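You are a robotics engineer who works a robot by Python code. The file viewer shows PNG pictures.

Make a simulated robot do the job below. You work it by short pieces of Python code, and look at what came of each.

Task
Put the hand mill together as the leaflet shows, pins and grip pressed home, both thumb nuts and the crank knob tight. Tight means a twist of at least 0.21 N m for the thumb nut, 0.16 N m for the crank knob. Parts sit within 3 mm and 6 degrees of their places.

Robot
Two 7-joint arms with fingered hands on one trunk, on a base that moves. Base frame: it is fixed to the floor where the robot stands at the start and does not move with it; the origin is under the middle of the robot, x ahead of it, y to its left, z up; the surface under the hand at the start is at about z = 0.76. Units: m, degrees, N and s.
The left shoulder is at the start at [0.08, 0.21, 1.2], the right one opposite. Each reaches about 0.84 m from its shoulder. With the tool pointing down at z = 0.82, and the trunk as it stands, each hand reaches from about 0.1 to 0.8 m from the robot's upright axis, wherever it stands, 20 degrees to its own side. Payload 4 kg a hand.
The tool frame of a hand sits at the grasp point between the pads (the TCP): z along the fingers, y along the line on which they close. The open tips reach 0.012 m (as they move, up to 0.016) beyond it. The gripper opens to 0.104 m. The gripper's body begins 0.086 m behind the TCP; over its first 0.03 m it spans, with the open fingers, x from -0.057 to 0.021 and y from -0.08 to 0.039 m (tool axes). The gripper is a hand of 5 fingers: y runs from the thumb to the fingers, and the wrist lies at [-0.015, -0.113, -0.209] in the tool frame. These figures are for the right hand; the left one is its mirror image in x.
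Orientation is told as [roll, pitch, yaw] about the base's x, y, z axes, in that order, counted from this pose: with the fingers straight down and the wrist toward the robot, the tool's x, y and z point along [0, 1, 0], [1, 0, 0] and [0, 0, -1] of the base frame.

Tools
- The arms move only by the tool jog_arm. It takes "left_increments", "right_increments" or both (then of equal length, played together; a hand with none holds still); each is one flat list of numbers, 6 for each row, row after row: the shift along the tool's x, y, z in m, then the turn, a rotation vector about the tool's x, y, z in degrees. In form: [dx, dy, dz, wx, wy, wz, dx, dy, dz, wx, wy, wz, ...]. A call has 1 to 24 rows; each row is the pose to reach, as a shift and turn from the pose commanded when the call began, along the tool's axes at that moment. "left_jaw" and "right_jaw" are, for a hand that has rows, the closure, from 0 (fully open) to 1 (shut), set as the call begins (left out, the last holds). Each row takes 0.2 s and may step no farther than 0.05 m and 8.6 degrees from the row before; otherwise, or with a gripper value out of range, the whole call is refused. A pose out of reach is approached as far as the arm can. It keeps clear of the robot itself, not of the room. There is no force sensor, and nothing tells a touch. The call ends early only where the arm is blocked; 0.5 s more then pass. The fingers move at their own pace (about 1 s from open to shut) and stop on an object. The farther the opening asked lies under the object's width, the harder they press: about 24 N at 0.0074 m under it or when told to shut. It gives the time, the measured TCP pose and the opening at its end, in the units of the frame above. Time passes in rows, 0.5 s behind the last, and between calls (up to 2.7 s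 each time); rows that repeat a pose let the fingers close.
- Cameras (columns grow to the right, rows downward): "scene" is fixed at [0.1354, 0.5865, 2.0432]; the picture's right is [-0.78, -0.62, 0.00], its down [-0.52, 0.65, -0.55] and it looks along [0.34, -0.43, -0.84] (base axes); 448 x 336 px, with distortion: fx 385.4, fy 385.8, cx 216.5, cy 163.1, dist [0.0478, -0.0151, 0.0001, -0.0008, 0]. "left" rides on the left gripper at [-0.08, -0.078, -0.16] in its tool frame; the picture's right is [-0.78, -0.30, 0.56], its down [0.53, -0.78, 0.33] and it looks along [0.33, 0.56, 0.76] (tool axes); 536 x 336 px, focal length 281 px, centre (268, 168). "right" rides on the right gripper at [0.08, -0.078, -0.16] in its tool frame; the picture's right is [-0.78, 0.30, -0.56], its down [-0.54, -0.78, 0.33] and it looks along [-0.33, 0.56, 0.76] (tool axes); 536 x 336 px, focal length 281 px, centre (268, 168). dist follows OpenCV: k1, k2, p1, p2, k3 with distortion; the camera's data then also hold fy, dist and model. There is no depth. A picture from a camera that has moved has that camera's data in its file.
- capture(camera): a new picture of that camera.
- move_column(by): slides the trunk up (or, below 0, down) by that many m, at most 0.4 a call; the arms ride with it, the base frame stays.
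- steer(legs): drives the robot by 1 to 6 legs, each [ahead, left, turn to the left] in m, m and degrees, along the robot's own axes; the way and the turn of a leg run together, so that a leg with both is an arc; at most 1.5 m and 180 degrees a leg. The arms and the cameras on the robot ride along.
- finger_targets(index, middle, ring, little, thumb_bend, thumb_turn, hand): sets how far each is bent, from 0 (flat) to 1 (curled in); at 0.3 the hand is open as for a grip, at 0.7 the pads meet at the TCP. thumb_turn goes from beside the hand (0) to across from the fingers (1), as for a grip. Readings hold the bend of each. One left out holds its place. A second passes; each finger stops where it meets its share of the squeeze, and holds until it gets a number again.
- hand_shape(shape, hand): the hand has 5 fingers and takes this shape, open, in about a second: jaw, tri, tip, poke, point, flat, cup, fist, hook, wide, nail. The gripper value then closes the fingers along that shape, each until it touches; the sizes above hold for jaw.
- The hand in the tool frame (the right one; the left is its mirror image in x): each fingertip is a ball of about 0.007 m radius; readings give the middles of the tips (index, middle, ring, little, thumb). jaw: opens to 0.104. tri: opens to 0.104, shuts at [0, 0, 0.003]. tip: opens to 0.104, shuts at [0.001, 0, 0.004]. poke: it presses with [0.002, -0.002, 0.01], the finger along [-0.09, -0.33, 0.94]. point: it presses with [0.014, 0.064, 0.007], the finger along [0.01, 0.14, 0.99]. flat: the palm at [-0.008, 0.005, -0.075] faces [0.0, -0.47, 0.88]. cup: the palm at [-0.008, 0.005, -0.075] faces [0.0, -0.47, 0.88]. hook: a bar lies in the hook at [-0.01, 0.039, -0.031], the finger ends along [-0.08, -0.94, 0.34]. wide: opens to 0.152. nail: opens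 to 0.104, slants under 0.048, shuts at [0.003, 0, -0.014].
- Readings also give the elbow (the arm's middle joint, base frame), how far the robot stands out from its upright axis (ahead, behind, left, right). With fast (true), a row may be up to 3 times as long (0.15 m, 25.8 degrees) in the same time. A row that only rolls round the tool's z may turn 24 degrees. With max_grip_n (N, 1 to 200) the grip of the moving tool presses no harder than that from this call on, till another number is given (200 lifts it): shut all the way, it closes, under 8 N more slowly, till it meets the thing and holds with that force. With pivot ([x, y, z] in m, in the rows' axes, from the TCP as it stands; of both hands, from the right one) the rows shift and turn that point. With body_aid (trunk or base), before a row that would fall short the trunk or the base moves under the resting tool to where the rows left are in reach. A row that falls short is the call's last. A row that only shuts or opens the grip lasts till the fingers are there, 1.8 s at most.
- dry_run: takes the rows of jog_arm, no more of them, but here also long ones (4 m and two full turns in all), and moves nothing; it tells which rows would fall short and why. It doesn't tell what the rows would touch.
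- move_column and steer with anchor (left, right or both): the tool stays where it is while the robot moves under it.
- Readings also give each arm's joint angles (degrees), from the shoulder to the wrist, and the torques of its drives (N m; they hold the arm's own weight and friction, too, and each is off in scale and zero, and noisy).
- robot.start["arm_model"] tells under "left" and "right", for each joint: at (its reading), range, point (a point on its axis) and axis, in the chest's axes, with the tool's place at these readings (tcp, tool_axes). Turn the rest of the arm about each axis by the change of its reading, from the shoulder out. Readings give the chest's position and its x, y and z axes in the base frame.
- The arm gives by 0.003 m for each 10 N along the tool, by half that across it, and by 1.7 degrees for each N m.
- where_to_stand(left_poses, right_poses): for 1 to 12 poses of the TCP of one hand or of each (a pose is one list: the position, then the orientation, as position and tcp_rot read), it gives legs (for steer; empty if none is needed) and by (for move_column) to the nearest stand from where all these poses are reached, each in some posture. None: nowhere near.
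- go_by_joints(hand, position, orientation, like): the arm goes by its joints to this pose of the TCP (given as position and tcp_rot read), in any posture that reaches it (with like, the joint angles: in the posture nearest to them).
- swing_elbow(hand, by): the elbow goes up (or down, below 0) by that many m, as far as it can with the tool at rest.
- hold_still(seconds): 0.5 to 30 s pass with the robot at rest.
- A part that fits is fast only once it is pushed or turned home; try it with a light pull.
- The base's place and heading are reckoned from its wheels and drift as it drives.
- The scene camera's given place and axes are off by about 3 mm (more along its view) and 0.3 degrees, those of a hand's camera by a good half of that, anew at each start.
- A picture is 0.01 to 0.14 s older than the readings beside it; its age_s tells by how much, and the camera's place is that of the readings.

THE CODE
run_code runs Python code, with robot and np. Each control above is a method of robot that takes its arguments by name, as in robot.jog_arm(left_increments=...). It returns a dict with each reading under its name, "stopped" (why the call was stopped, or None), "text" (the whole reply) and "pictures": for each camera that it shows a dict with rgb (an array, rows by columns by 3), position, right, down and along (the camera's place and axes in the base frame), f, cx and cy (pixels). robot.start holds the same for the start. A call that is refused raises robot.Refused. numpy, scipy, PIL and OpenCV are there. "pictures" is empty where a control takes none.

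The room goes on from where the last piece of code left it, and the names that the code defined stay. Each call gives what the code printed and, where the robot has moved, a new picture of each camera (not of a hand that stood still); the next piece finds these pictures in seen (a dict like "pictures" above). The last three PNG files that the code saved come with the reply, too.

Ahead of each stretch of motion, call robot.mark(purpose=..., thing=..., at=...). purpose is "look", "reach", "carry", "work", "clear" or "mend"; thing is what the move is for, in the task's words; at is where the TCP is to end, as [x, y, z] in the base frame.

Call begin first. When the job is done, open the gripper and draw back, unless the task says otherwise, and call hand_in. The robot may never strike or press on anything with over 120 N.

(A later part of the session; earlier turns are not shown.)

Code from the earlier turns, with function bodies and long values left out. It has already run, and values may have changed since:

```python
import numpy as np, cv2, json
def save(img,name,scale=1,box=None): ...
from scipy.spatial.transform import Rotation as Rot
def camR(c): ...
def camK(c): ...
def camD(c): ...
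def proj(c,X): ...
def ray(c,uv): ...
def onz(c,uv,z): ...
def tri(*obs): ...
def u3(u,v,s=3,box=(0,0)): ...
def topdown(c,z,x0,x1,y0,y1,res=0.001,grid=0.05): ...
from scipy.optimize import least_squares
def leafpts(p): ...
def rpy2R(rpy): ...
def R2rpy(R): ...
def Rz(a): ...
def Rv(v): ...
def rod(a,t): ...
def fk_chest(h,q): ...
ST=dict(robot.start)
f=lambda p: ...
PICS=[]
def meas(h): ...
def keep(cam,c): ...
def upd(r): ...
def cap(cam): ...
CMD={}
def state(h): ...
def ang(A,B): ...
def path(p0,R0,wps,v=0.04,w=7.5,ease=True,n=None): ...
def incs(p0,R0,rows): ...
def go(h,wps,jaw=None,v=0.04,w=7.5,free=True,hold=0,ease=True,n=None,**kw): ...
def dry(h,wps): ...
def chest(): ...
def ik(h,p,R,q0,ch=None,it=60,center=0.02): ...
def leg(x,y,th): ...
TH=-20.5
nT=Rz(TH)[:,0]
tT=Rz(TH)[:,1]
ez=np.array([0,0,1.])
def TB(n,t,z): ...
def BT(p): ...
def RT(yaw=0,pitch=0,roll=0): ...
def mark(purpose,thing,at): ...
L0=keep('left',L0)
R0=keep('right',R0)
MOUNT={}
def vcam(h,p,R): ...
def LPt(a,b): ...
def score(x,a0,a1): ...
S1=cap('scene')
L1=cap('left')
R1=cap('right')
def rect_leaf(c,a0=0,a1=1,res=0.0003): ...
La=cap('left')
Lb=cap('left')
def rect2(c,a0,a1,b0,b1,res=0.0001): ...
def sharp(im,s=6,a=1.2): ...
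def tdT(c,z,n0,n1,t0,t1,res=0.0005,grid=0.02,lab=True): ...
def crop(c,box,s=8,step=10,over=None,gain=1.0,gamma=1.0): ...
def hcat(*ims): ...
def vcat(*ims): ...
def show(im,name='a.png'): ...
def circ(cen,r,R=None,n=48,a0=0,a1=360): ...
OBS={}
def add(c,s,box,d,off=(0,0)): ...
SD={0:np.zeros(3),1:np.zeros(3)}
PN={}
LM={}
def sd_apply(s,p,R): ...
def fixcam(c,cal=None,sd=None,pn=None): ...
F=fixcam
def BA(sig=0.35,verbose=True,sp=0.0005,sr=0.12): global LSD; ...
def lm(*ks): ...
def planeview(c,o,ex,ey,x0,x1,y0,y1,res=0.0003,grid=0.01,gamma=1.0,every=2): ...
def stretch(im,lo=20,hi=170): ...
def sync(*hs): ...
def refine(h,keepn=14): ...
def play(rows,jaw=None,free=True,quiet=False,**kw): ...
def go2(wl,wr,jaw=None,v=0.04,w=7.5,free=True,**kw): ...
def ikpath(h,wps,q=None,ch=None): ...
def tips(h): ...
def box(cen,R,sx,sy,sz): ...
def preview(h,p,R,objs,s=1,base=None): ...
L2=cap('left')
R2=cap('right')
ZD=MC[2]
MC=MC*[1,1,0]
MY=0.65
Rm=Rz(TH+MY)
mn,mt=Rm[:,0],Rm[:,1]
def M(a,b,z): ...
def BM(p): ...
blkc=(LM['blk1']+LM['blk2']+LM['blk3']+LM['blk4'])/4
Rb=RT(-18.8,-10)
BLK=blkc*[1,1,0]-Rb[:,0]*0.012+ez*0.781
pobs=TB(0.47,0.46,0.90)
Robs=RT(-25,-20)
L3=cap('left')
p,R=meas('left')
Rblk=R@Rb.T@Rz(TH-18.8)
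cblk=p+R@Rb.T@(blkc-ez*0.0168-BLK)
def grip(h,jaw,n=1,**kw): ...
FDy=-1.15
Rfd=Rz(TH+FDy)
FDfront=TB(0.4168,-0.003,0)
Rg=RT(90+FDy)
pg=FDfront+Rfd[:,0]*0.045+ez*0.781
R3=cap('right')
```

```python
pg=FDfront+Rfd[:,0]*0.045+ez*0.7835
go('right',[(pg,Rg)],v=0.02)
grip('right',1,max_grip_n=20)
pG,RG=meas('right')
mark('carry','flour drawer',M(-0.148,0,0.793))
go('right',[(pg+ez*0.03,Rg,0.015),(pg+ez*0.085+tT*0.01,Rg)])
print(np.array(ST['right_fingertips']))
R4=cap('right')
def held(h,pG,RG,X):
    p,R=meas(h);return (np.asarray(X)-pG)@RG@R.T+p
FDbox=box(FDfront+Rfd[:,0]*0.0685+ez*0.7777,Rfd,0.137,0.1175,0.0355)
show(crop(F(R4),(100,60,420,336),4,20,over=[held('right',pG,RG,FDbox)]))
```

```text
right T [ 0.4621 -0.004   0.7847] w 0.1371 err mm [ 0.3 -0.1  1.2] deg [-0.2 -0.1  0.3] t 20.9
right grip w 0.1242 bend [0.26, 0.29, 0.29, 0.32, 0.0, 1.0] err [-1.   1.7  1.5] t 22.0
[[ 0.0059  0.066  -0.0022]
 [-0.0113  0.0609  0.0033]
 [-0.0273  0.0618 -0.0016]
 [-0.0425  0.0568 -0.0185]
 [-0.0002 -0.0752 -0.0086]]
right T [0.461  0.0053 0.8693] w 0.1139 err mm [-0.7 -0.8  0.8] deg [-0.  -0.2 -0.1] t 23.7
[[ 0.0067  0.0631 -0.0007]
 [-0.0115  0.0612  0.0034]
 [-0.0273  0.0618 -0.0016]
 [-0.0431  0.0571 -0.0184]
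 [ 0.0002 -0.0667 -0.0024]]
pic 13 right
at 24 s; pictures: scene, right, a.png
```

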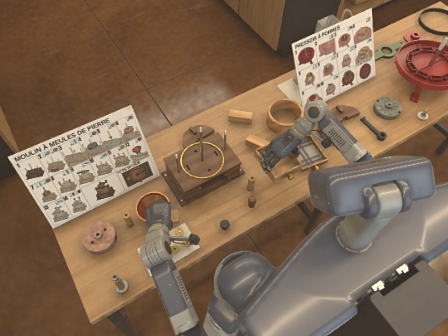

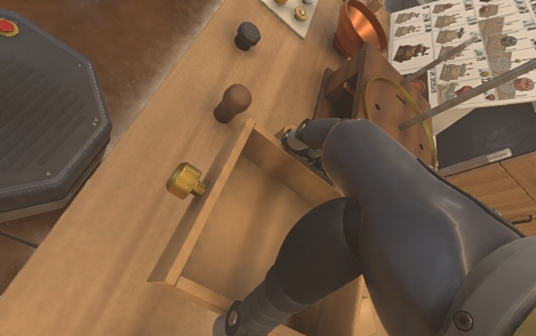

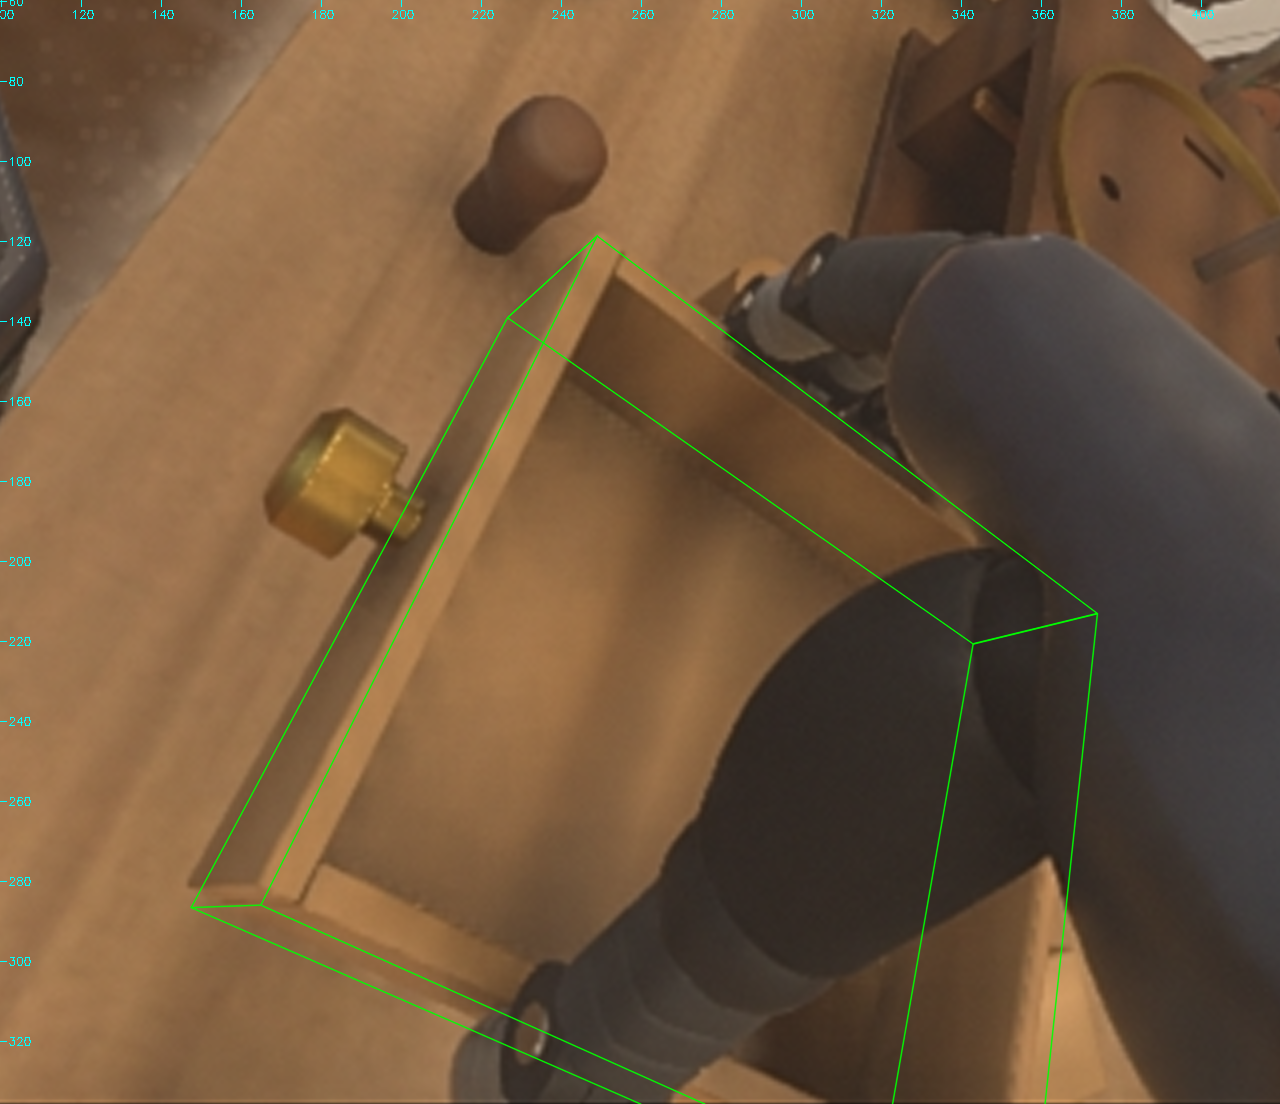

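```python
Rins=RT(90+MY)
go('right',[(M(-0.185,-0.16,0.888),Rins),(M(-0.195,-0.03,0.885),Rins),(M(-0.195,0,0.838),Rins,0.03)])
R5=cap('right');L4=cap('left')
B=held('right',pG,RG,FDbox)
show(crop(F(R5),(100,60,420,336),4,20,over=[B]),'a.png');show(crop(F(L4),(330,0,536,200),6,20,over=[B]),'b.png')
```

```text
right T [0.4329 0.2386 0.84  ] w 0.1145 err mm [-1.3 -0.7  2. ] deg [ 0.3 -0.1 -0.1] t 26.0
pic 14 right
pic 15 left
at 26 s; pictures: scene, right, a.png, b.png
```

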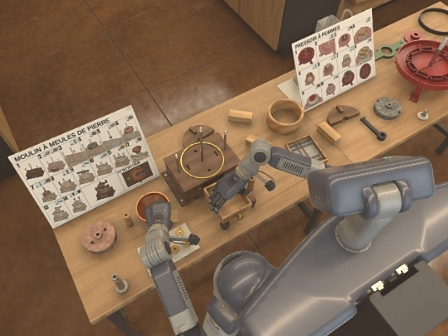

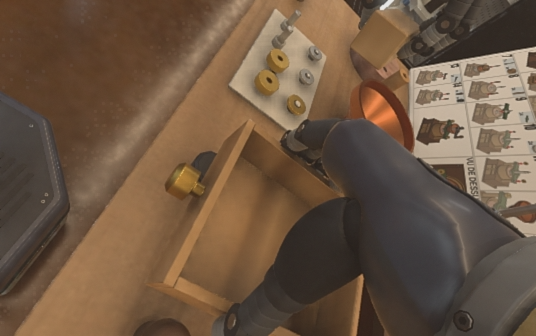

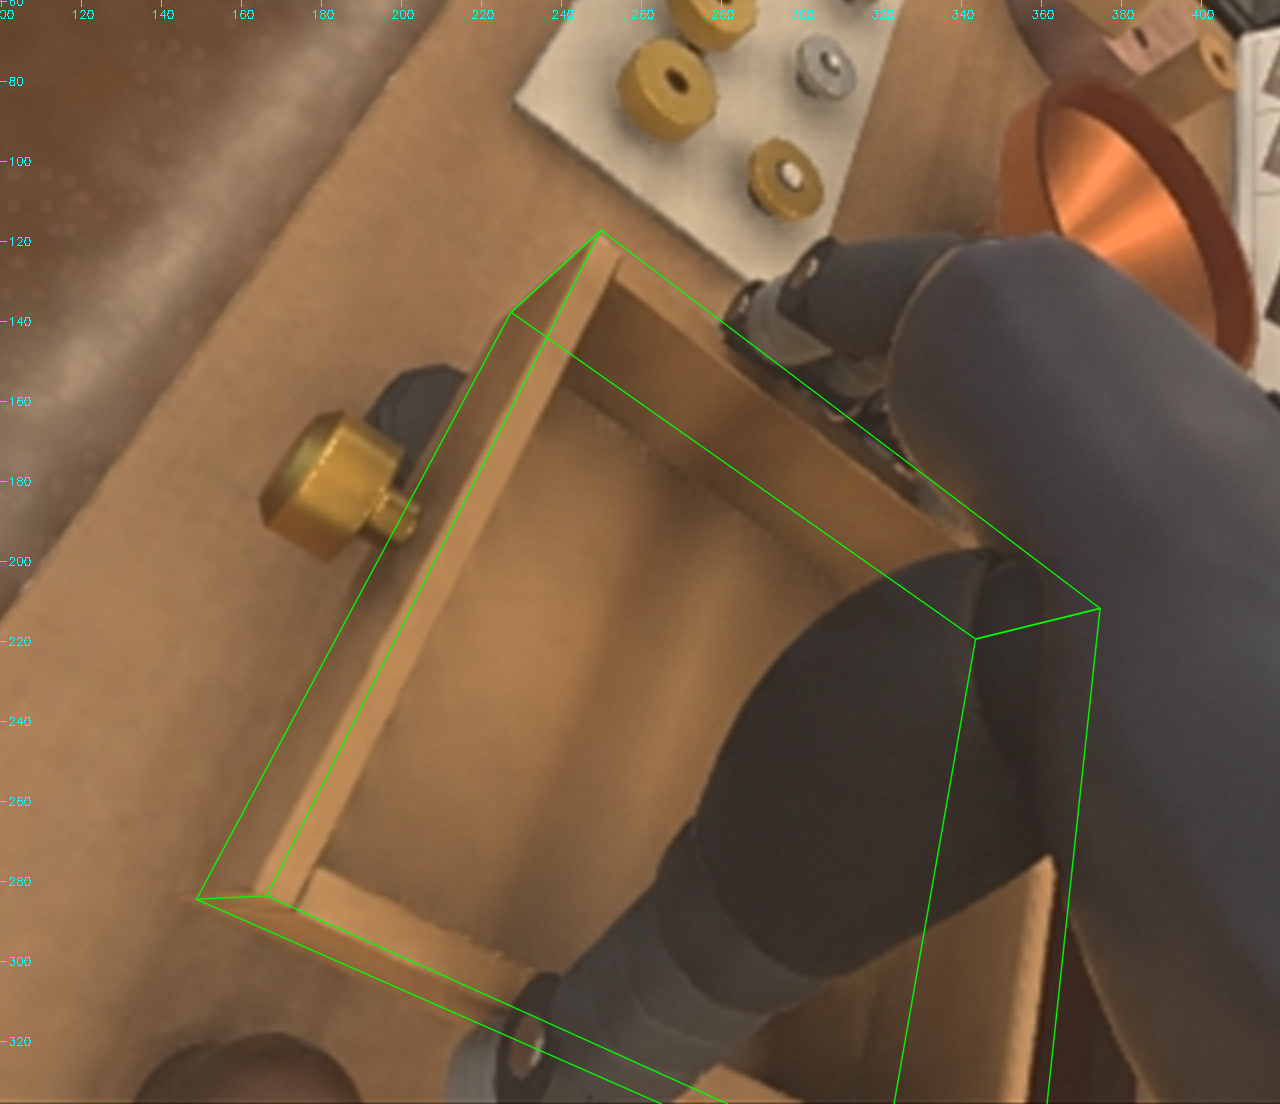

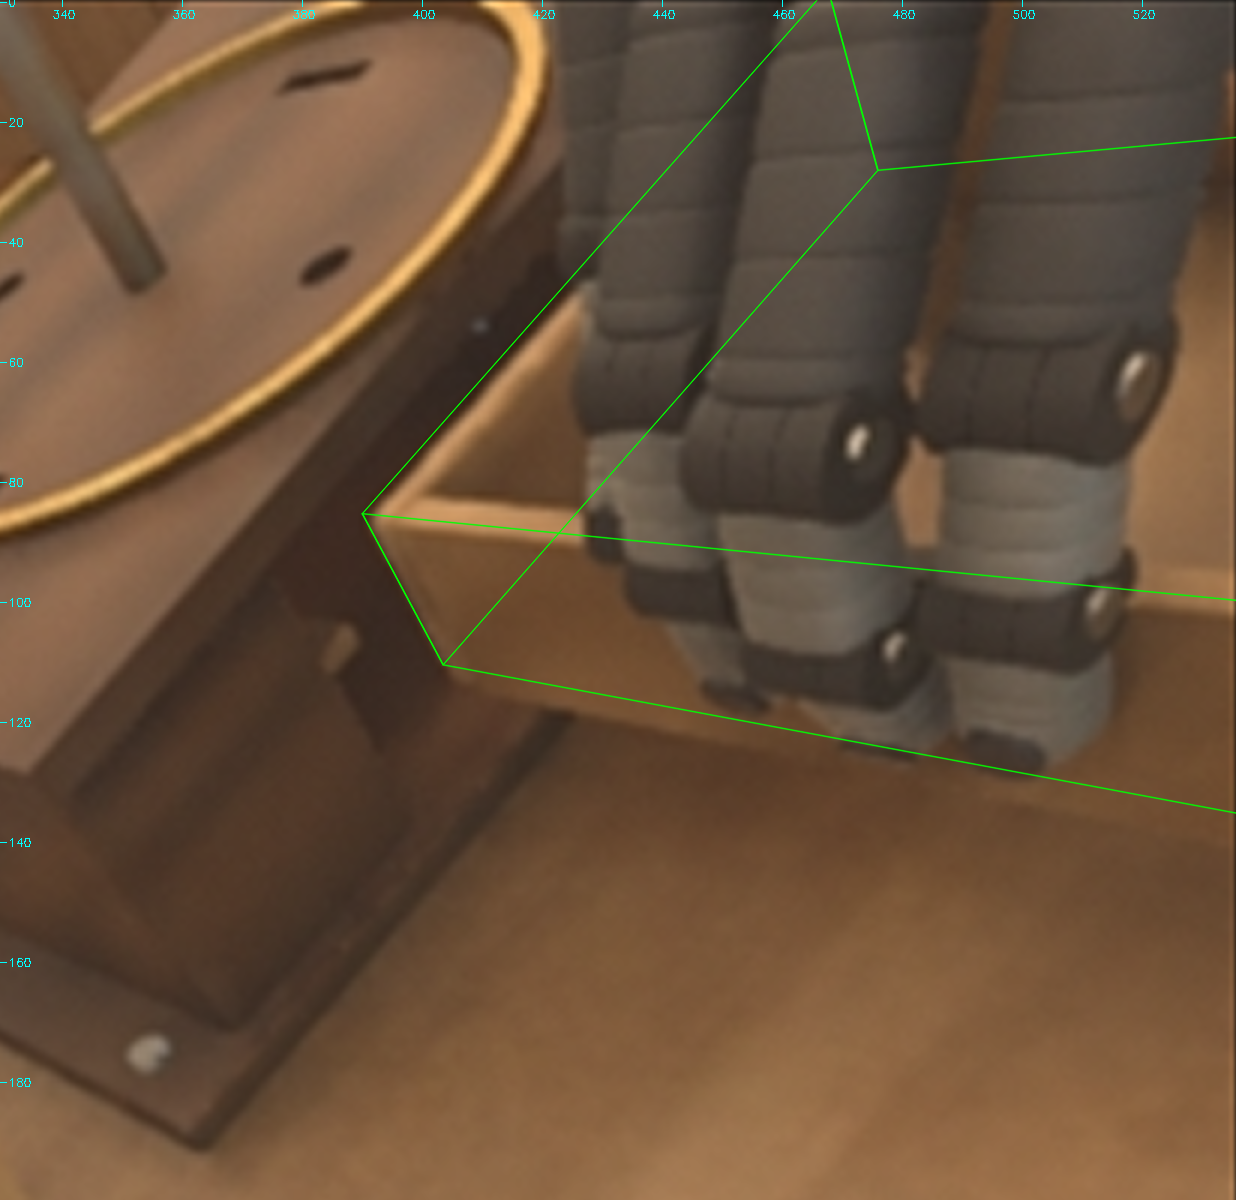

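```python
for h in('left','right'):
    for c in PICS:
        if c['cam']==h:
            p,R=c[h+'_pose'];print(h,c['id'],(R.T@(c['position']-p)*1000).round(1),Rot.from_matrix(R.T@camR(c)@MOUNT[h][1].T).as_rotvec(degrees=True).round(2),'PN',(PN.get(c['id'],np.zeros(6))*[1e3,1e3,1e3,1,1,1]).round(2),'age',c['age_s'])
```

```text
left 1 [ -79.9  -78.5 -160.9] [ 0. -0. -0.] PN [-0.13 -0.05 -0.33  0.06  0.05 -0.05] age 0.049
left 4 [ -80.9  -76.9 -159. ] [0.   0.18 0.22] PN [-0.01  0.07  0.13  0.02  0.01 -0.  ] age 0.042
left 6 [ -79.7  -77.  -158.5] [0.07 0.26 0.03] PN [0. 0. 0. 0. 0. 0.] age 0.051
left 7 [ -79.6  -78.1 -159. ] [-0.04  0.2   0.07] PN [0. 0. 0. 0. 0. 0.] age 0.049
left 8 [ -79.6  -78.1 -159. ] [-0.04  0.2   0.07] PN [0. 0. 0. 0. 0. 0.] age 0.049
left 9 [ -80.4  -79.3 -159.2] [-0.06  0.14  0.02] PN [-0.13  0.05  0.26 -0.02  0.02 -0.05] age 0.044
left 11 [ -81.   -79.  -159.7] [0.09 0.17 0.21] PN [0. 0. 0. 0. 0. 0.] age 0.05
left 15 [ -81.2  -78.2 -158.1] [0.01 0.08 0.02] PN [0. 0. 0. 0. 0. 0.] age 0.043
right 2 [  80.2  -78.  -159.3] [-0. -0.  0.] PN [ 0.14  0.04  0.2   0.01 -0.01 -0.  ] age 0.041
right 5 [  80.   -78.6 -160.1] [-0.04  0.06  0.08] PN [ 0.13  0.1  -0.18  0.05 -0.02 -0.01] age 0.034
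right 10 [  82.1  -78.3 -160.1] [-0.07 -0.03  0.18] PN [ 0.01 -0.22 -0.06 -0.08 -0.02 -0.  ] age 0.037
right 12 [  81.5  -78.8 -159.7] [-0.18  0.03  0.1 ] PN [0. 0. 0. 0. 0. 0.] age 0.039
right 13 [  80.3  -76.6 -158.4] [-0.06  0.03  0.03] PN [0. 0. 0. 0. 0. 0.] age 0.038
right 14 [  80.4  -77.4 -157.9] [ 0.05 -0.01  0.05] PN [0. 0. 0. 0. 0. 0.] age 0.035
at 26 s; pictures: none, as the robot has not moved
```

```python
for c in (L3,L4): print(c['position'],c['along'],c['right'],c['left_pose'][0])
for c in (R3,R4,R5): print(c['left_pose'][0],R2rpy(c['left_pose'][1]))
for c in (L1,La,Lb): print(c['right_pose'][0],R2rpy(c['right_pose'][1]))
show(hcat(crop(L3,(330,130,400,200),8),crop(L4,(330,130,400,200),8)))
```

```text
[0.4522 0.3019 1.0232] [ 0.7845 -0.3254 -0.5279] [-0.6181 -0.4784 -0.6238] [0.6    0.2667 0.8998]
[0.4532 0.3023 1.0215] [ 0.7849 -0.325  -0.5276] [-0.6174 -0.4818 -0.6219] [0.6002 0.2681 0.8993]
[0.5999 0.2668 0.9   ] [ -0.1 -19.9 -45.5]
[0.6    0.2667 0.8999] [ -0.1 -19.9 -45.5]
[0.6002 0.2681 0.8993] [ -0.1 -19.9 -45.5]
[ 0.5567 -0.1038  1.1968] [ -0.1   0.1 -20. ]
[ 0.5567 -0.1039  1.1968] [ -0.1   0.1 -20.2]
[ 0.5566 -0.1042  1.1968] [ -0.1   0.1 -20.2]
at 26 s; pictures: a.png
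```

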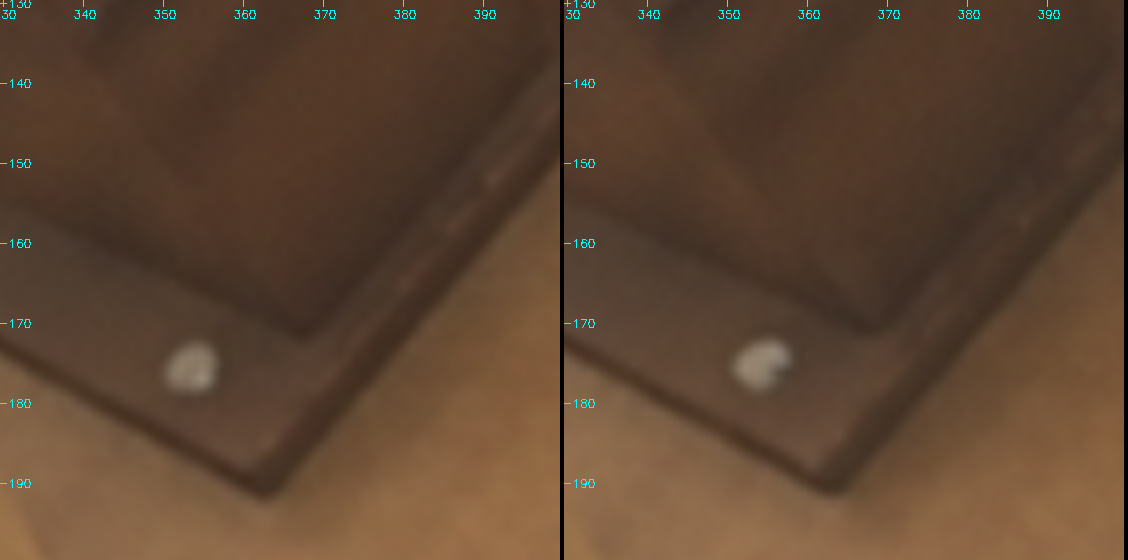

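```python
def gray(c): return c['rgb'].astype(np.float32).mean(2)
def blob(c,X,rx,ry,dark=True,search=0.003):
    """centroid of a flat blob near X (half sizes along mn, mt), in its plane"""
    cc=F(c);res=0.0002;X=np.array(X,float)
    for it in range(3):
        m=search if it==0 else 0.0022
        a=np.arange(-rx-m-0.001,rx+m+0.001,res);b=np.arange(-ry-m-0.001,ry+m+0.001,res);A,B=np.meshgrid(a,b,indexing='ij')
        uv=proj(cc,X+A[...,None]*mn+B[...,None]*mt).astype(np.float32)
        if uv.min()<0 or uv[...,0].max()>c['rgb'].shape[1]-1 or uv[...,1].max()>c['rgb'].shape[0]-1: return None
        g=cv2.remap(gray(c),uv[...,0],uv[...,1],cv2.INTER_CUBIC)*(-1 if dark else 1)
        bg=np.median(np.r_[g[0],g[-1],g[:,0],g[:,-1]]);pk=np.percentile(g,97)
        w=np.clip((g-bg)/(pk-bg+1e-6)-0.35,0,0.3)
        X=X+mn*(w*A).sum()/w.sum()+mt*(w*B).sum()/w.sum()
    return proj(cc,X),X,pk-bg,(w>0.15).sum()*res*res/(rx*ry*4)
SZ=dict(hN=(.0045,.0045),hF=(.0045,.0045),sL=(.011,.003),sR=(.011,.003))
def auto(c,keys=('hN','hF','sL','sR')):
    for k in keys:
        r=blob(c,LM[k],*SZ[k])
        if r is None: continue
        print(c['id'],k,r[0].round(1),'off mm',(BT(r[1]-LM[k])*1000).round(1),'contrast %.0f area %.2f'%(r[2],r[3]),'was',OBS.get((c['id'],k)))
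        OBS[c['id'],k]=r[0]
auto(L3,('hN','sL','sR'));auto(L4,('hN','sL','sR'));auto(R3,('hN','hF','sL','sR'));auto(R4,('hN','sL'))
for c in (S1,R0,L1,R1,R2): auto(c)
add(L4,6,(330,0),dict(scLN=(149,1053),bLN=(204,1152)));add(L3,8,(330,130),dict(scLN=(191,368),bLN=(265,500)))
add(L3,6,(300,220),dict(m2=(554,67),m3=(1335,571),bw=(510,297),nut2=(818,503),w2=(246,613)))
add(R5,4,(100,60),dict(m3=(512,102),nut2=(676,80)))
add(R3,3,(0,0),dict(postR=(998,313),bRN=(966,548),bLN=(1056,137)))
BA(sp=0.0007)
for i in PN: print(i,PICS[i]['cam'],(PN[i]*[1e3,1e3,1e3,1,1,1]).round(2))
```

```text
11 hN [383.1  44.2] off mm [ 1.5 -2.2  0. ] contrast 65 area 0.81 was None
11 sL [323.6  80.3] off mm [ 1.7 -1.8  0. ] contrast 70 area 0.84 was None
11 sR [382.8  12.5] off mm [ 2.5 -2.3  0. ] contrast 62 area 0.86 was None
15 hN [383.7  43.9] off mm [ 0.8 -0.5  0. ] contrast 68 area 0.81 was None
15 sL [323.9  80. ] off mm [ 0.6 -0.3  0. ] contrast 71 area 0.83 was None
15 sR [383.2  12.4] off mm [ 1.8 -0.1  0. ] contrast 64 area 0.85 was None
12 hN [415.4  80.1] off mm [0.3 0.1 0. ] contrast 47 area 0.81 was None
12 hF [460.1 125.7] off mm [ 0.2 -0.2  0. ] contrast 44 area 0.80 was None
12 sL [437.1  76. ] off mm [ 2.1 -0.3  0. ] contrast 34 area 1.09 was None
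12 sR [442.4 139. ] off mm [ 1.1 -0.5  0. ] contrast 46 area 0.88 was None
13 hN [377.1 106.5] off mm [-1.8 -2.6  0. ] contrast 45 area 0.82 was None
13 sL [401.   99.4] off mm [-1.7 -3.7  0. ] contrast 41 area 0.99 was None
3 hN [208.7 169.5] off mm [ 0.5 -0.2  0. ] contrast 62 area 0.80 was [208.6875 169.5625]
3 hF [195.2 150.6] off mm [0.2 0.2 0. ] contrast 68 area 0.86 was [195.1875 150.5625]
3 sL [187.7 167. ] off mm [0.3 0.3 0. ] contrast 53 area 0.99 was [187.6875 167.0625]
3 sR [215.6 152.9] off mm [ 1.1 -0.1  0. ] contrast 57 area 1.07 was [215.6875 152.9375]
2 hN [ 89.2 173.9] off mm [0.2 0.3 0. ] contrast 46 area 0.95 was [ 89.2 174. ]
2 hF [140.7 143.6] off mm [-0.2 -0.2  0. ] contrast 56 area 0.89 was [140.8 143.4]
2 sL [ 92.5 130.3] off mm [0.7 0.  0. ] contrast 50 area 0.93 was [ 92.2 130.6]
2 sR [140.6 184.2] off mm [0.5 0.1 0. ] contrast 57 area 0.86 was [140.4 184.2]
4 hN [492.5 118.7] off mm [ 0.3 -0.1  0. ] contrast 53 area 0.88 was [492.5833 118.75  ]
4 hF [450.5  81. ] off mm [-0.  0.  0.] contrast 68 area 0.81 was [450.5833  80.9167]
4 sL [435.5 119.8] off mm [0.5 0.1 0. ] contrast 65 area 0.88 was [435.75   120.0833]
4 sR [507.8  75.5] off mm [0.7 0.  0. ] contrast 64 area 0.90 was [508.0833  75.75  ]
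5 hN [ 68.4 204.5] off mm [0. 0. 0.] contrast 39 area 0.93 was [ 68.4 204.6]
5 hF [108.6 154.7] off mm [-0.3 -0.1  0. ] contrast 50 area 0.90 was [108.6 154.6]
5 sL [ 51.2 157.4] off mm [0.6 0.1 0. ] contrast 45 area 0.98 was [ 50.8 157.8]
5 sR [125.1 196.7] off mm [0.2 0.1 0. ] contrast 54 area 0.88 was [125. 197.]
10 hN [276.9  42.8] off mm [-0.1 -0.4  0. ] contrast 46 area 0.86 was [276.875  42.625]
10 hF [323.8  70.2] off mm [-0.6 -0.5  0. ] contrast 50 area 0.75 was [323.875  70.125]
10 sL [301.5  32. ] off mm [ 1.  -0.9  0. ] contrast 42 area 0.97 was [300.875  31.625]
10 sR [302.7  86.1] off mm [ 0.5 -0.5  0. ] contrast 47 area 0.86 was [302.375  85.625]
 big 2 blk2 [-1.2 -1.2]
 big 4 blk4 [ 0.3 -1. ]
 big 10 blk2 [0.2 1. ]
 big 10 blk4 [-1.2  0.1]
 big 12 bLN [-1.6  0.5]
rms px 0.2547943803203863 prior rms 0.45410655974718606
left [ 0.5  1.3 -2.4] [-0.13  0.09  0.25] +- [1.1 1.1 1. ] [0.11 0.1  0.09]
right [ 0.1 -0.9  0.5] [-0.12 -0.08 -0.12] +- [1.  0.9 1. ] [0.1 0.1 0.1]
scene [-0.1  0.7  3.6] [-0.1  -0.05  0.03] +- [2.5 2.6 2.8] [0.11 0.11 0.13]
stand 0 [0.0002 0.0025 0.2581]
1 left [-0.21 -0.05 -0.3   0.05  0.04 -0.02]
2 right [ 0.21  0.05  0.14  0.03  0.   -0.01]
4 left [ 0.04 -0.03  0.12 -0.01  0.04  0.04]
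5 right [ 0.27  0.12 -0.45  0.03 -0.03 -0.01]
9 left [-0.47 -0.19  0.42 -0.06  0.03 -0.01]
10 right [-0.24 -0.49 -0.23 -0.04 -0.01  0.04]
11 left [ 0.06  0.22 -0.5   0.04  0.    0.05]
12 right [-0.16  0.03 -0.06 -0.17  0.03  0.02]
13 right [ 0.2   0.05  0.44  0.05 -0.05 -0.01]
14 right [ 0.14  0.14  0.15  0.02 -0.01 -0.  ]
15 left [ 0.15  0.15  0.33  0.05 -0.09 -0.13]
at 26 s; pictures: none, as the robot has not moved
```

```python
for h in('left','right'):
    cs=[c for c in PICS if c['cam']==h]
    o=np.mean([c[h+'_pose'][1].T@(c['position']-c[h+'_pose'][0]) for c in cs],0)
    Mm=Rot.from_matrix([c[h+'_pose'][1].T@camR(c) for c in cs]).mean().as_matrix();MOUNT[h]=(o,Mm)
def fuse(c):
    h=c['cam']
    if h=='scene' or 'raw' in c: return c
    c['raw']=(c['position'].copy(),camR(c),c[h+'_pose']);o,Mm=MOUNT[h];p,R=c[h+'_pose']
    Rt=Rot.from_matrix([R,camR(c)@Mm.T]).mean().as_matrix()
    cp=(c['position']+p+R@o)/2
    A=Rt@Mm;c.update(position=cp,right=A[:,0],down=A[:,1],along=A[:,2]);c[h+'_pose']=(cp-Rt@o,Rt);return c
for c in PICS: fuse(c)
_keep=keep
def keep(cam,c): return fuse(_keep(cam,c))
del OBS[12,'bLN'],OBS[10,'blk4'],OBS[2,'blk2']
BA(sp=0.0005,sr=0.08)
def setmill():
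    global MC,ZD
    X=(LM['hN']+LM['hF']+LM['sL']+LM['sR'])/4;ZD=X[2];MC=X*[1,1,0];print('mill',BT(X))
setmill()
def tcp_of(c):
    """best TCP pose at the time of picture c, in the world frame"""
    p,R=c[c['cam']+'_pose'];pn=PN.get(c['id'],np.zeros(6));return sd_apply(SD.get(c['stand'],np.zeros(3)),p+pn[:3],Rv(pn[3:])@R)
def fitpose(p0,R0,obs,prior=(0.01,8)):
    """obs: (cam,uv,A) corner or (cam,uv,A,B) point on an edge; A,B in the part's frame"""
    def f(x):
        p=p0+x[:3];R=R0@Rv(x[3:]);o=[]
        for ob in obs:
            a=proj(ob[0],p+R@np.array(ob[2]));uv=np.array(ob[1])
            if len(ob)==3:o+=list(a-uv)
            else:
                b=proj(ob[0],p+R@np.array(ob[3]));d=(b-a)/np.linalg.norm(b-a);o.append(d[0]*(uv-a)[1]-d[1]*(uv-a)[0])
        return np.r_[o,x[:3]/prior[0]*0.4,x[3:]/prior[1]*0.4]
    r=least_squares(f,np.zeros(6),x_scale=[.001]*3+[1]*3);print('res',r.fun[:-6].round(1))
    return p0+r.x[:3],R0@Rv(r.x[3:])
def pm(p,R): print('M',BM(p),'rpy',Rot.from_matrix(Rm.T@R).as_euler('xyz',degrees=True).round(1))
# drawer frame: origin rear bottom middle, x inward
D_,W_,H_=0.137,0.05875,0.0355
a=lambda x,y:u3(x,y,4,(100,60));b=lambda x,y:u3(x,y,6,(330,0));cr,cl=F(R5),F(L4)
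ob=[(cr,a(601,231),(-D_,W_,H_)),(cr,a(254,893),(-D_,-W_,H_)),(cr,a(178,891),(-D_,-W_,0)),
 (cr,a(617,275),(-D_,W_-.0058,H_),(0,W_-.0058,H_)),(cr,a(970,545),(-D_,W_-.0058,H_),(0,W_-.0058,H_)),
 (cr,a(318,868),(-D_,-W_+.0058,H_),(0,-W_+.0058,H_)),(cr,a(535,972),(-D_,-W_+.0058,H_),(0,-W_+.0058,H_)),
 (cr,a(1053,870),(0,W_,H_),(0,-W_,H_)),(cr,a(1028,1100),(0,W_,H_),(0,-W_,H_)),
 (cl,b(370,521),(0,W_,H_)),(cl,b(447,674),(0,W_,0)),(cl,b(580,545),(-D_,W_,H_),(0,W_,H_)),(cl,b(1236,615),(-D_,W_,H_),(0,W_,H_)),(cl,b(1236,845),(-D_,W_,0),(0,W_,0)),(cl,b(578,290),(0,W_,H_),(0,-W_,H_))]
pd,Rd=fitpose(M(-0.103,0,0.816),Rm,ob);pm(pd,Rd)
B=box(pd+Rd@[-D_/2,0,H_/2],Rd,D_,2*W_,H_)
show(hcat(crop(cr,(100,60,420,336),3,20,over=[B]),crop(cl,(330,0,536,200),4,20,over=[B])))
```

```text
big 2 bLN [-0.1  0.9]
rms px 0.21450812593103596 prior rms 0.40364312245544215
left [ 0.7  1.1 -2.8] [-0.1   0.08  0.19] +- [1.  1.  0.9] [0.1  0.09 0.08]
right [ 0.2 -0.6  0.2] [-0.07 -0.04 -0.12] +- [0.9 0.8 1. ] [0.1  0.09 0.09]
scene [-0.   0.7  4.5] [-0.07 -0.06  0.04] +- [2.5 2.6 2.6] [0.11 0.1  0.11]
stand 0 [-0.0001  0.0026  0.3197]
mill [0.6292 0.2409 0.8521]
res [-1.7  0.8 -0.4 -0.9  2.1 -0.3 -1.5 -1.   1.1  1.  -0.1 -1.5 -0.8  0.
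 -0.5 -0.2 -0.3 -0.6 -3.2  0.3]
M [-0.1039 -0.0022  0.8117] rpy [ 1.1  0.5 -0.7]
at 26 s; pictures: a.png
```

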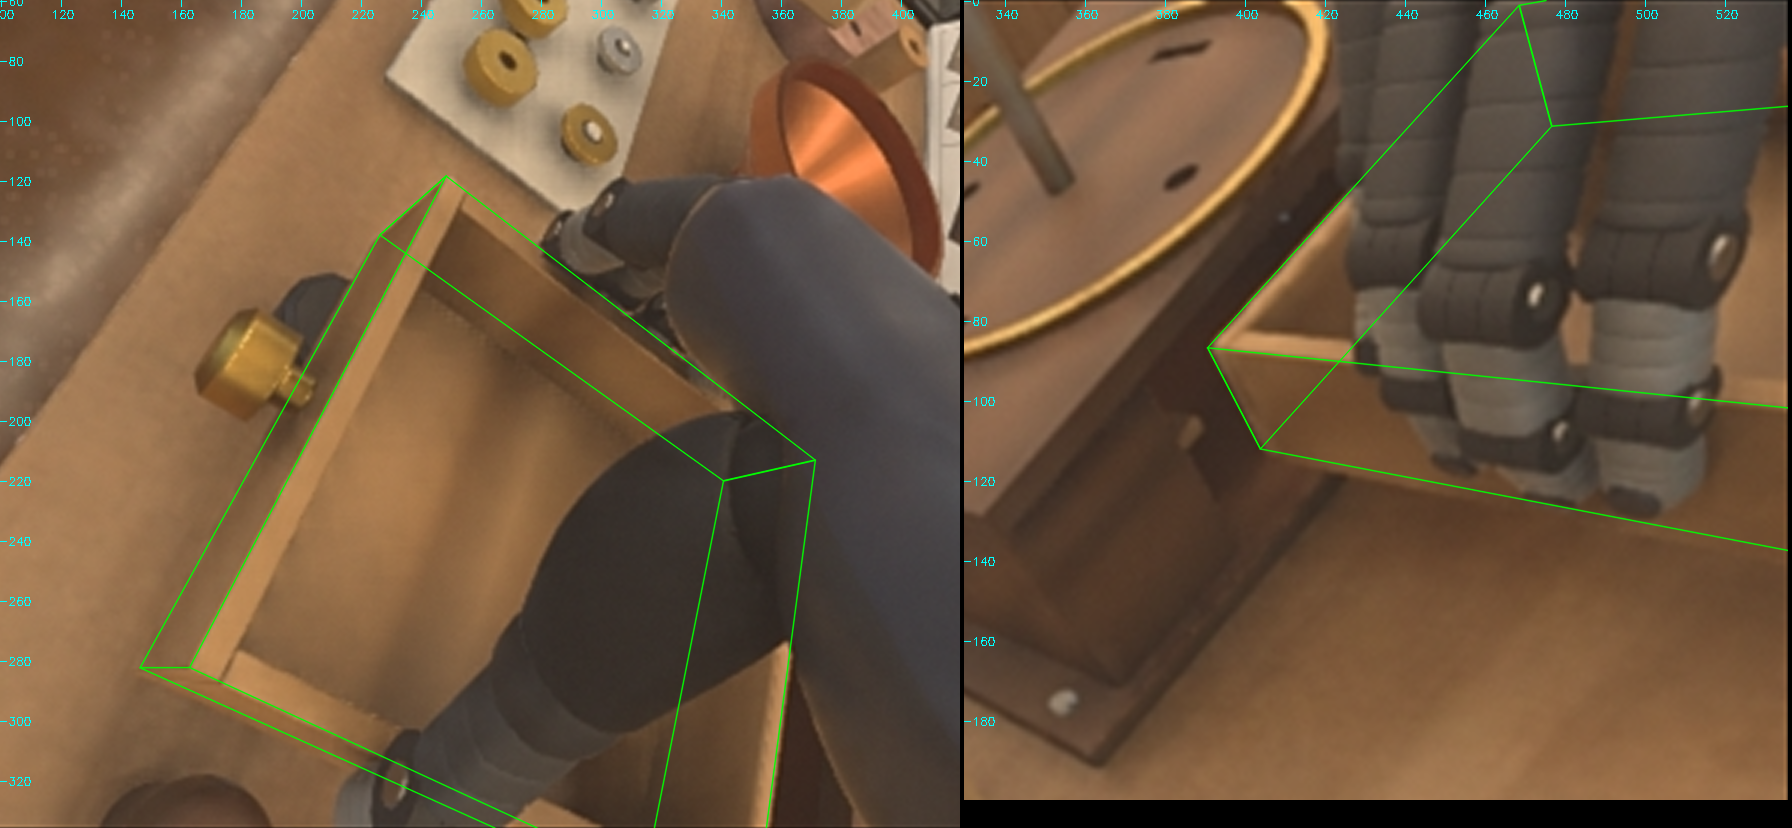

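```python
REL={}
def sethold(h,p,R,base=None):
    cp,cR=base or CMD[h];REL[h]=(cR.T@(p-cp),cR.T@R)
def forpart(h,p,R,v=None):
    o,Q=REL[h];Rt=R@Q.T;return (p-Rt@o,Rt) if v is None else (p-Rt@o,Rt,v)
def partnow(h,base=None):
    cp,cR=base or CMD[h];o,Q=REL[h];return cp+cR@o,cR@Q
RM=lambda roll=0,pitch=0,yaw=0:Rm@Rot.from_euler('xyz',[roll,pitch,yaw],degrees=True).as_matrix()
sethold('right',pd,Rd)
go('right',[forpart('right',M(-0.092,0,0.790),RM(0,6),0.02),forpart('right',M(-0.0855,0,0.7705),RM(0,7),0.01)],free=False)
L5=cap('left');R6=cap('right');auto(L5,('hN','sL','sR'))
pd,Rd=partnow('right');B=box(pd+Rd@[-D_/2,0,H_/2],Rd,D_,2*W_,H_)
BAY=(box(M(-0.078,0,0.8045),Rm,0.0,0.122,0.075),(255,255,0))
show(hcat(crop(F(L5),(350,40,500,200),6,20,over=[B,BAY],gamma=0.7),crop(F(L5),(350,40,500,200),6,20,gamma=0.7)))
show(crop(F(R6),(100,60,420,336),3,20,over=[B,BAY]),'b.png')
```

```text
right T [0.456  0.2424 0.8078] w 0.1146 err mm [0.3 1.4 0.2] deg [ 0.3 -0.2  0.2] t 27.1
pic 16 left
pic 17 right
16 hN [383.4  44.4] off mm [0.5 0.3 0. ] contrast 67 area 0.77 was None
16 sL [323.9  80.4] off mm [-0.1  0.3  0. ] contrast 68 area 0.83 was None
16 sR [382.9  12.9] off mm [1.  0.4 0. ] contrast 62 area 0.85 was None
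at 27 s; pictures: scene, right, a.png, b.png
```

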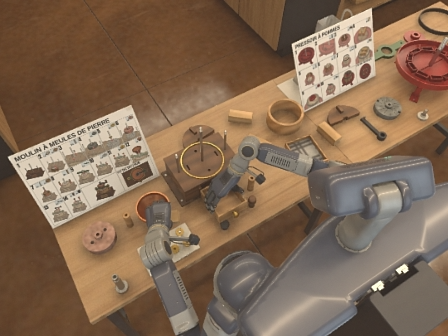

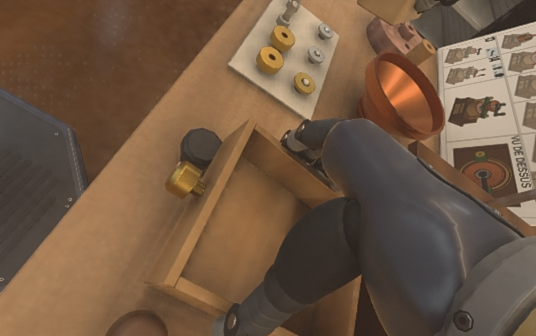

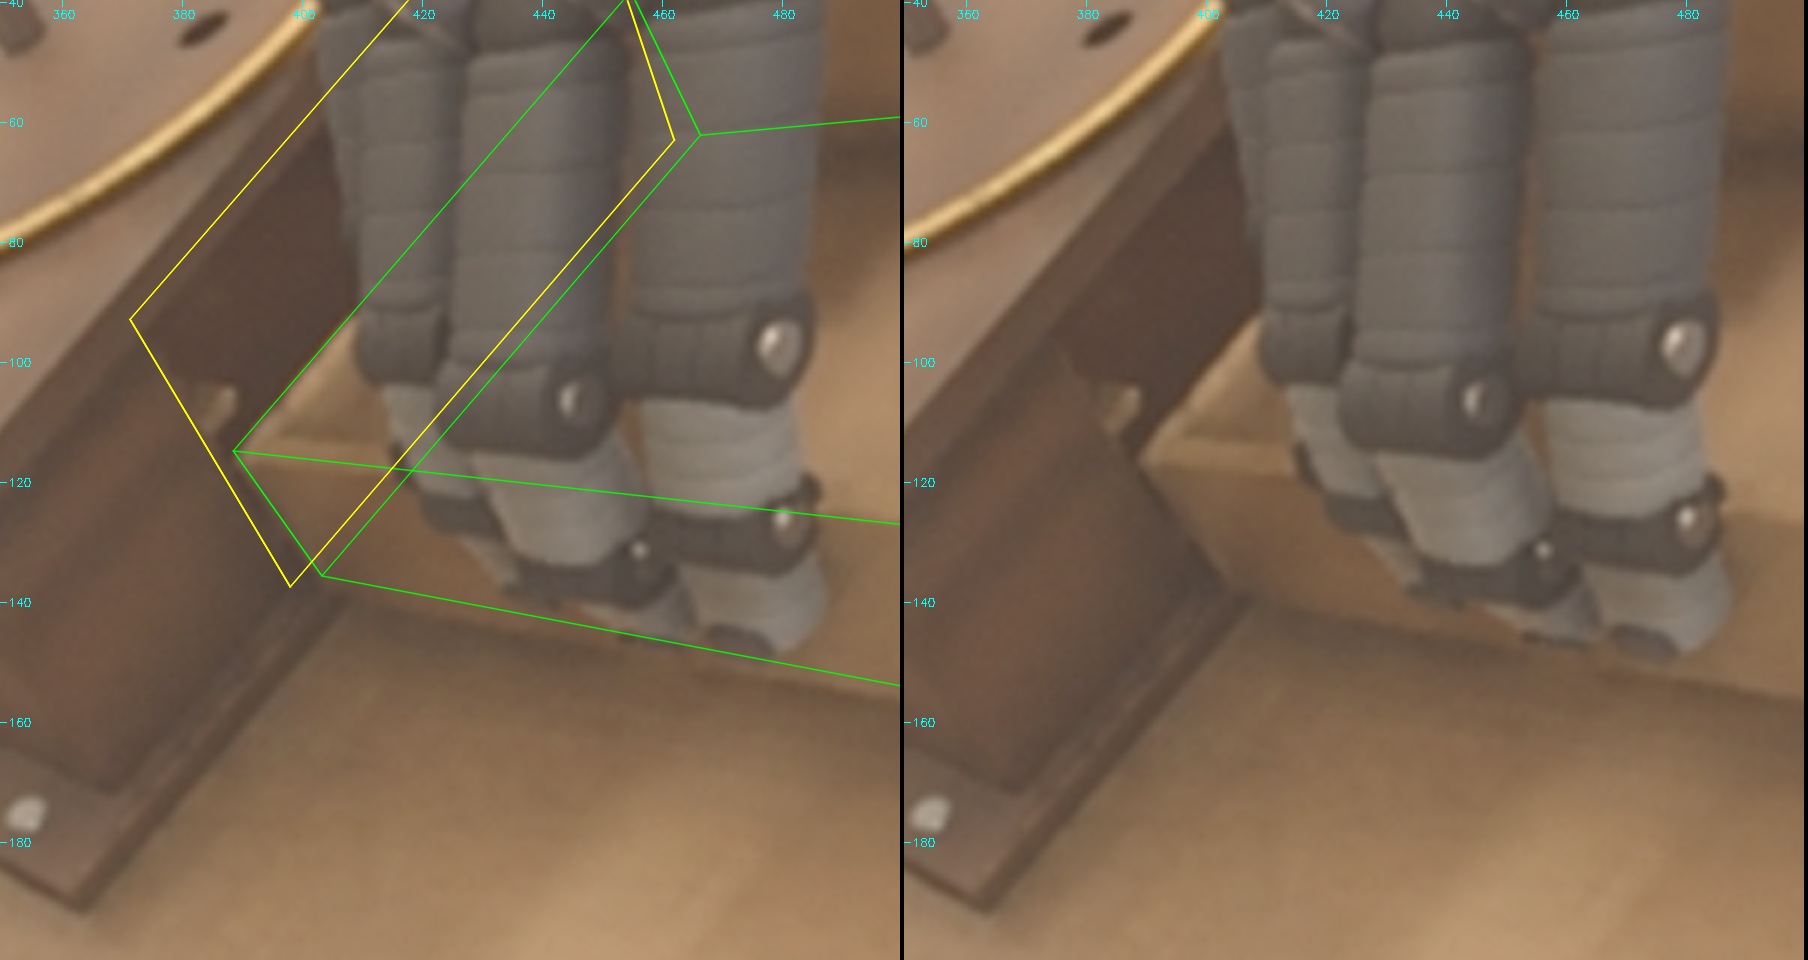

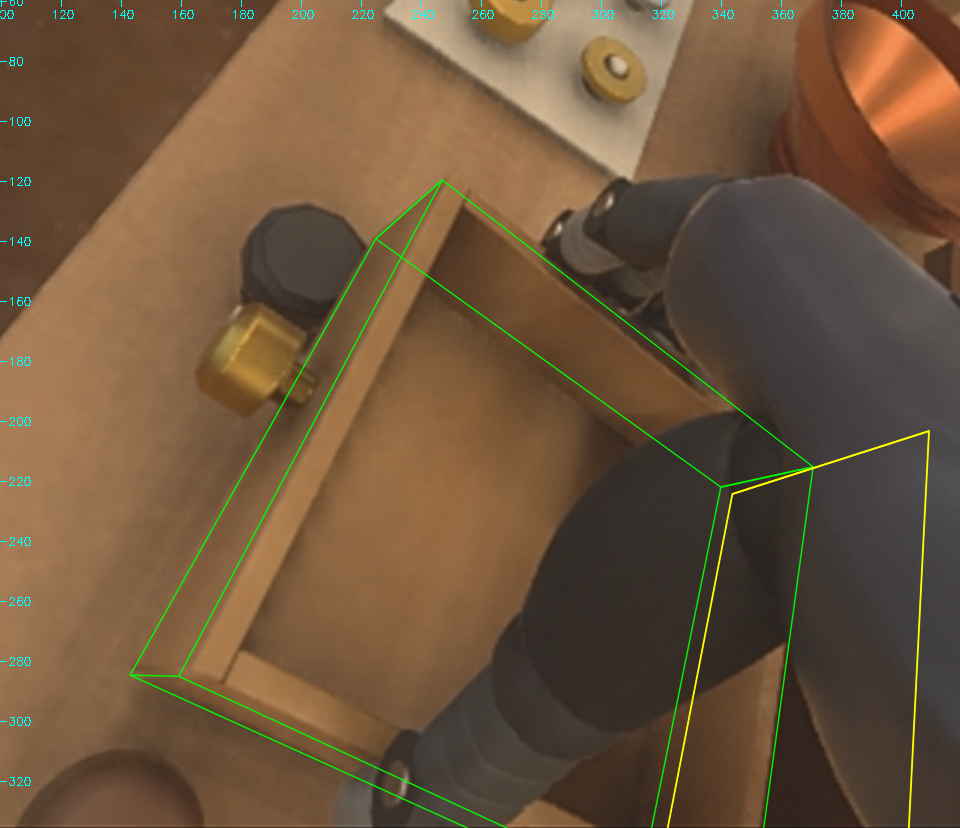

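```python
mark('work','flour drawer',forpart('right',M(-0.056,0,0.7695),RM(0,-1))[0])
go('right',[forpart('right',M(-0.076,0,0.7702),RM(0,5),0.007),forpart('right',M(-0.067,0,0.7698),RM(0,1.5),0.007),forpart('right',M(-0.056,0,0.7692),RM(0,-1.5),0.007)],free=False,w=3)
L5=cap('left');R6=cap('right');print(np.array(ST['right_fingertips']))
pd,Rd=partnow('right');B=box(pd+Rd@[-D_/2,0,H_/2],Rd,D_,2*W_,H_)
show(hcat(crop(F(L5),(350,40,536,220),5,20,over=[B,BAY],gamma=0.7),crop(F(R6),(100,60,420,336),3,20,over=[B,BAY])))
```

```text
right T [0.4792 0.2424 0.794 ] w 0.115 err mm [-1.5  1.1  1.1] deg [ 0.4 -0.2  0.3] t 28.6
pic 18 left
pic 19 right
[[ 0.0069  0.062   0.0001]
 [-0.0102  0.0612  0.0046]
 [-0.0271  0.0605 -0.0006]
 [-0.0428  0.0579 -0.02  ]
 [ 0.002  -0.0679 -0.0029]]
at 29 s; pictures: scene, right, a.png
```

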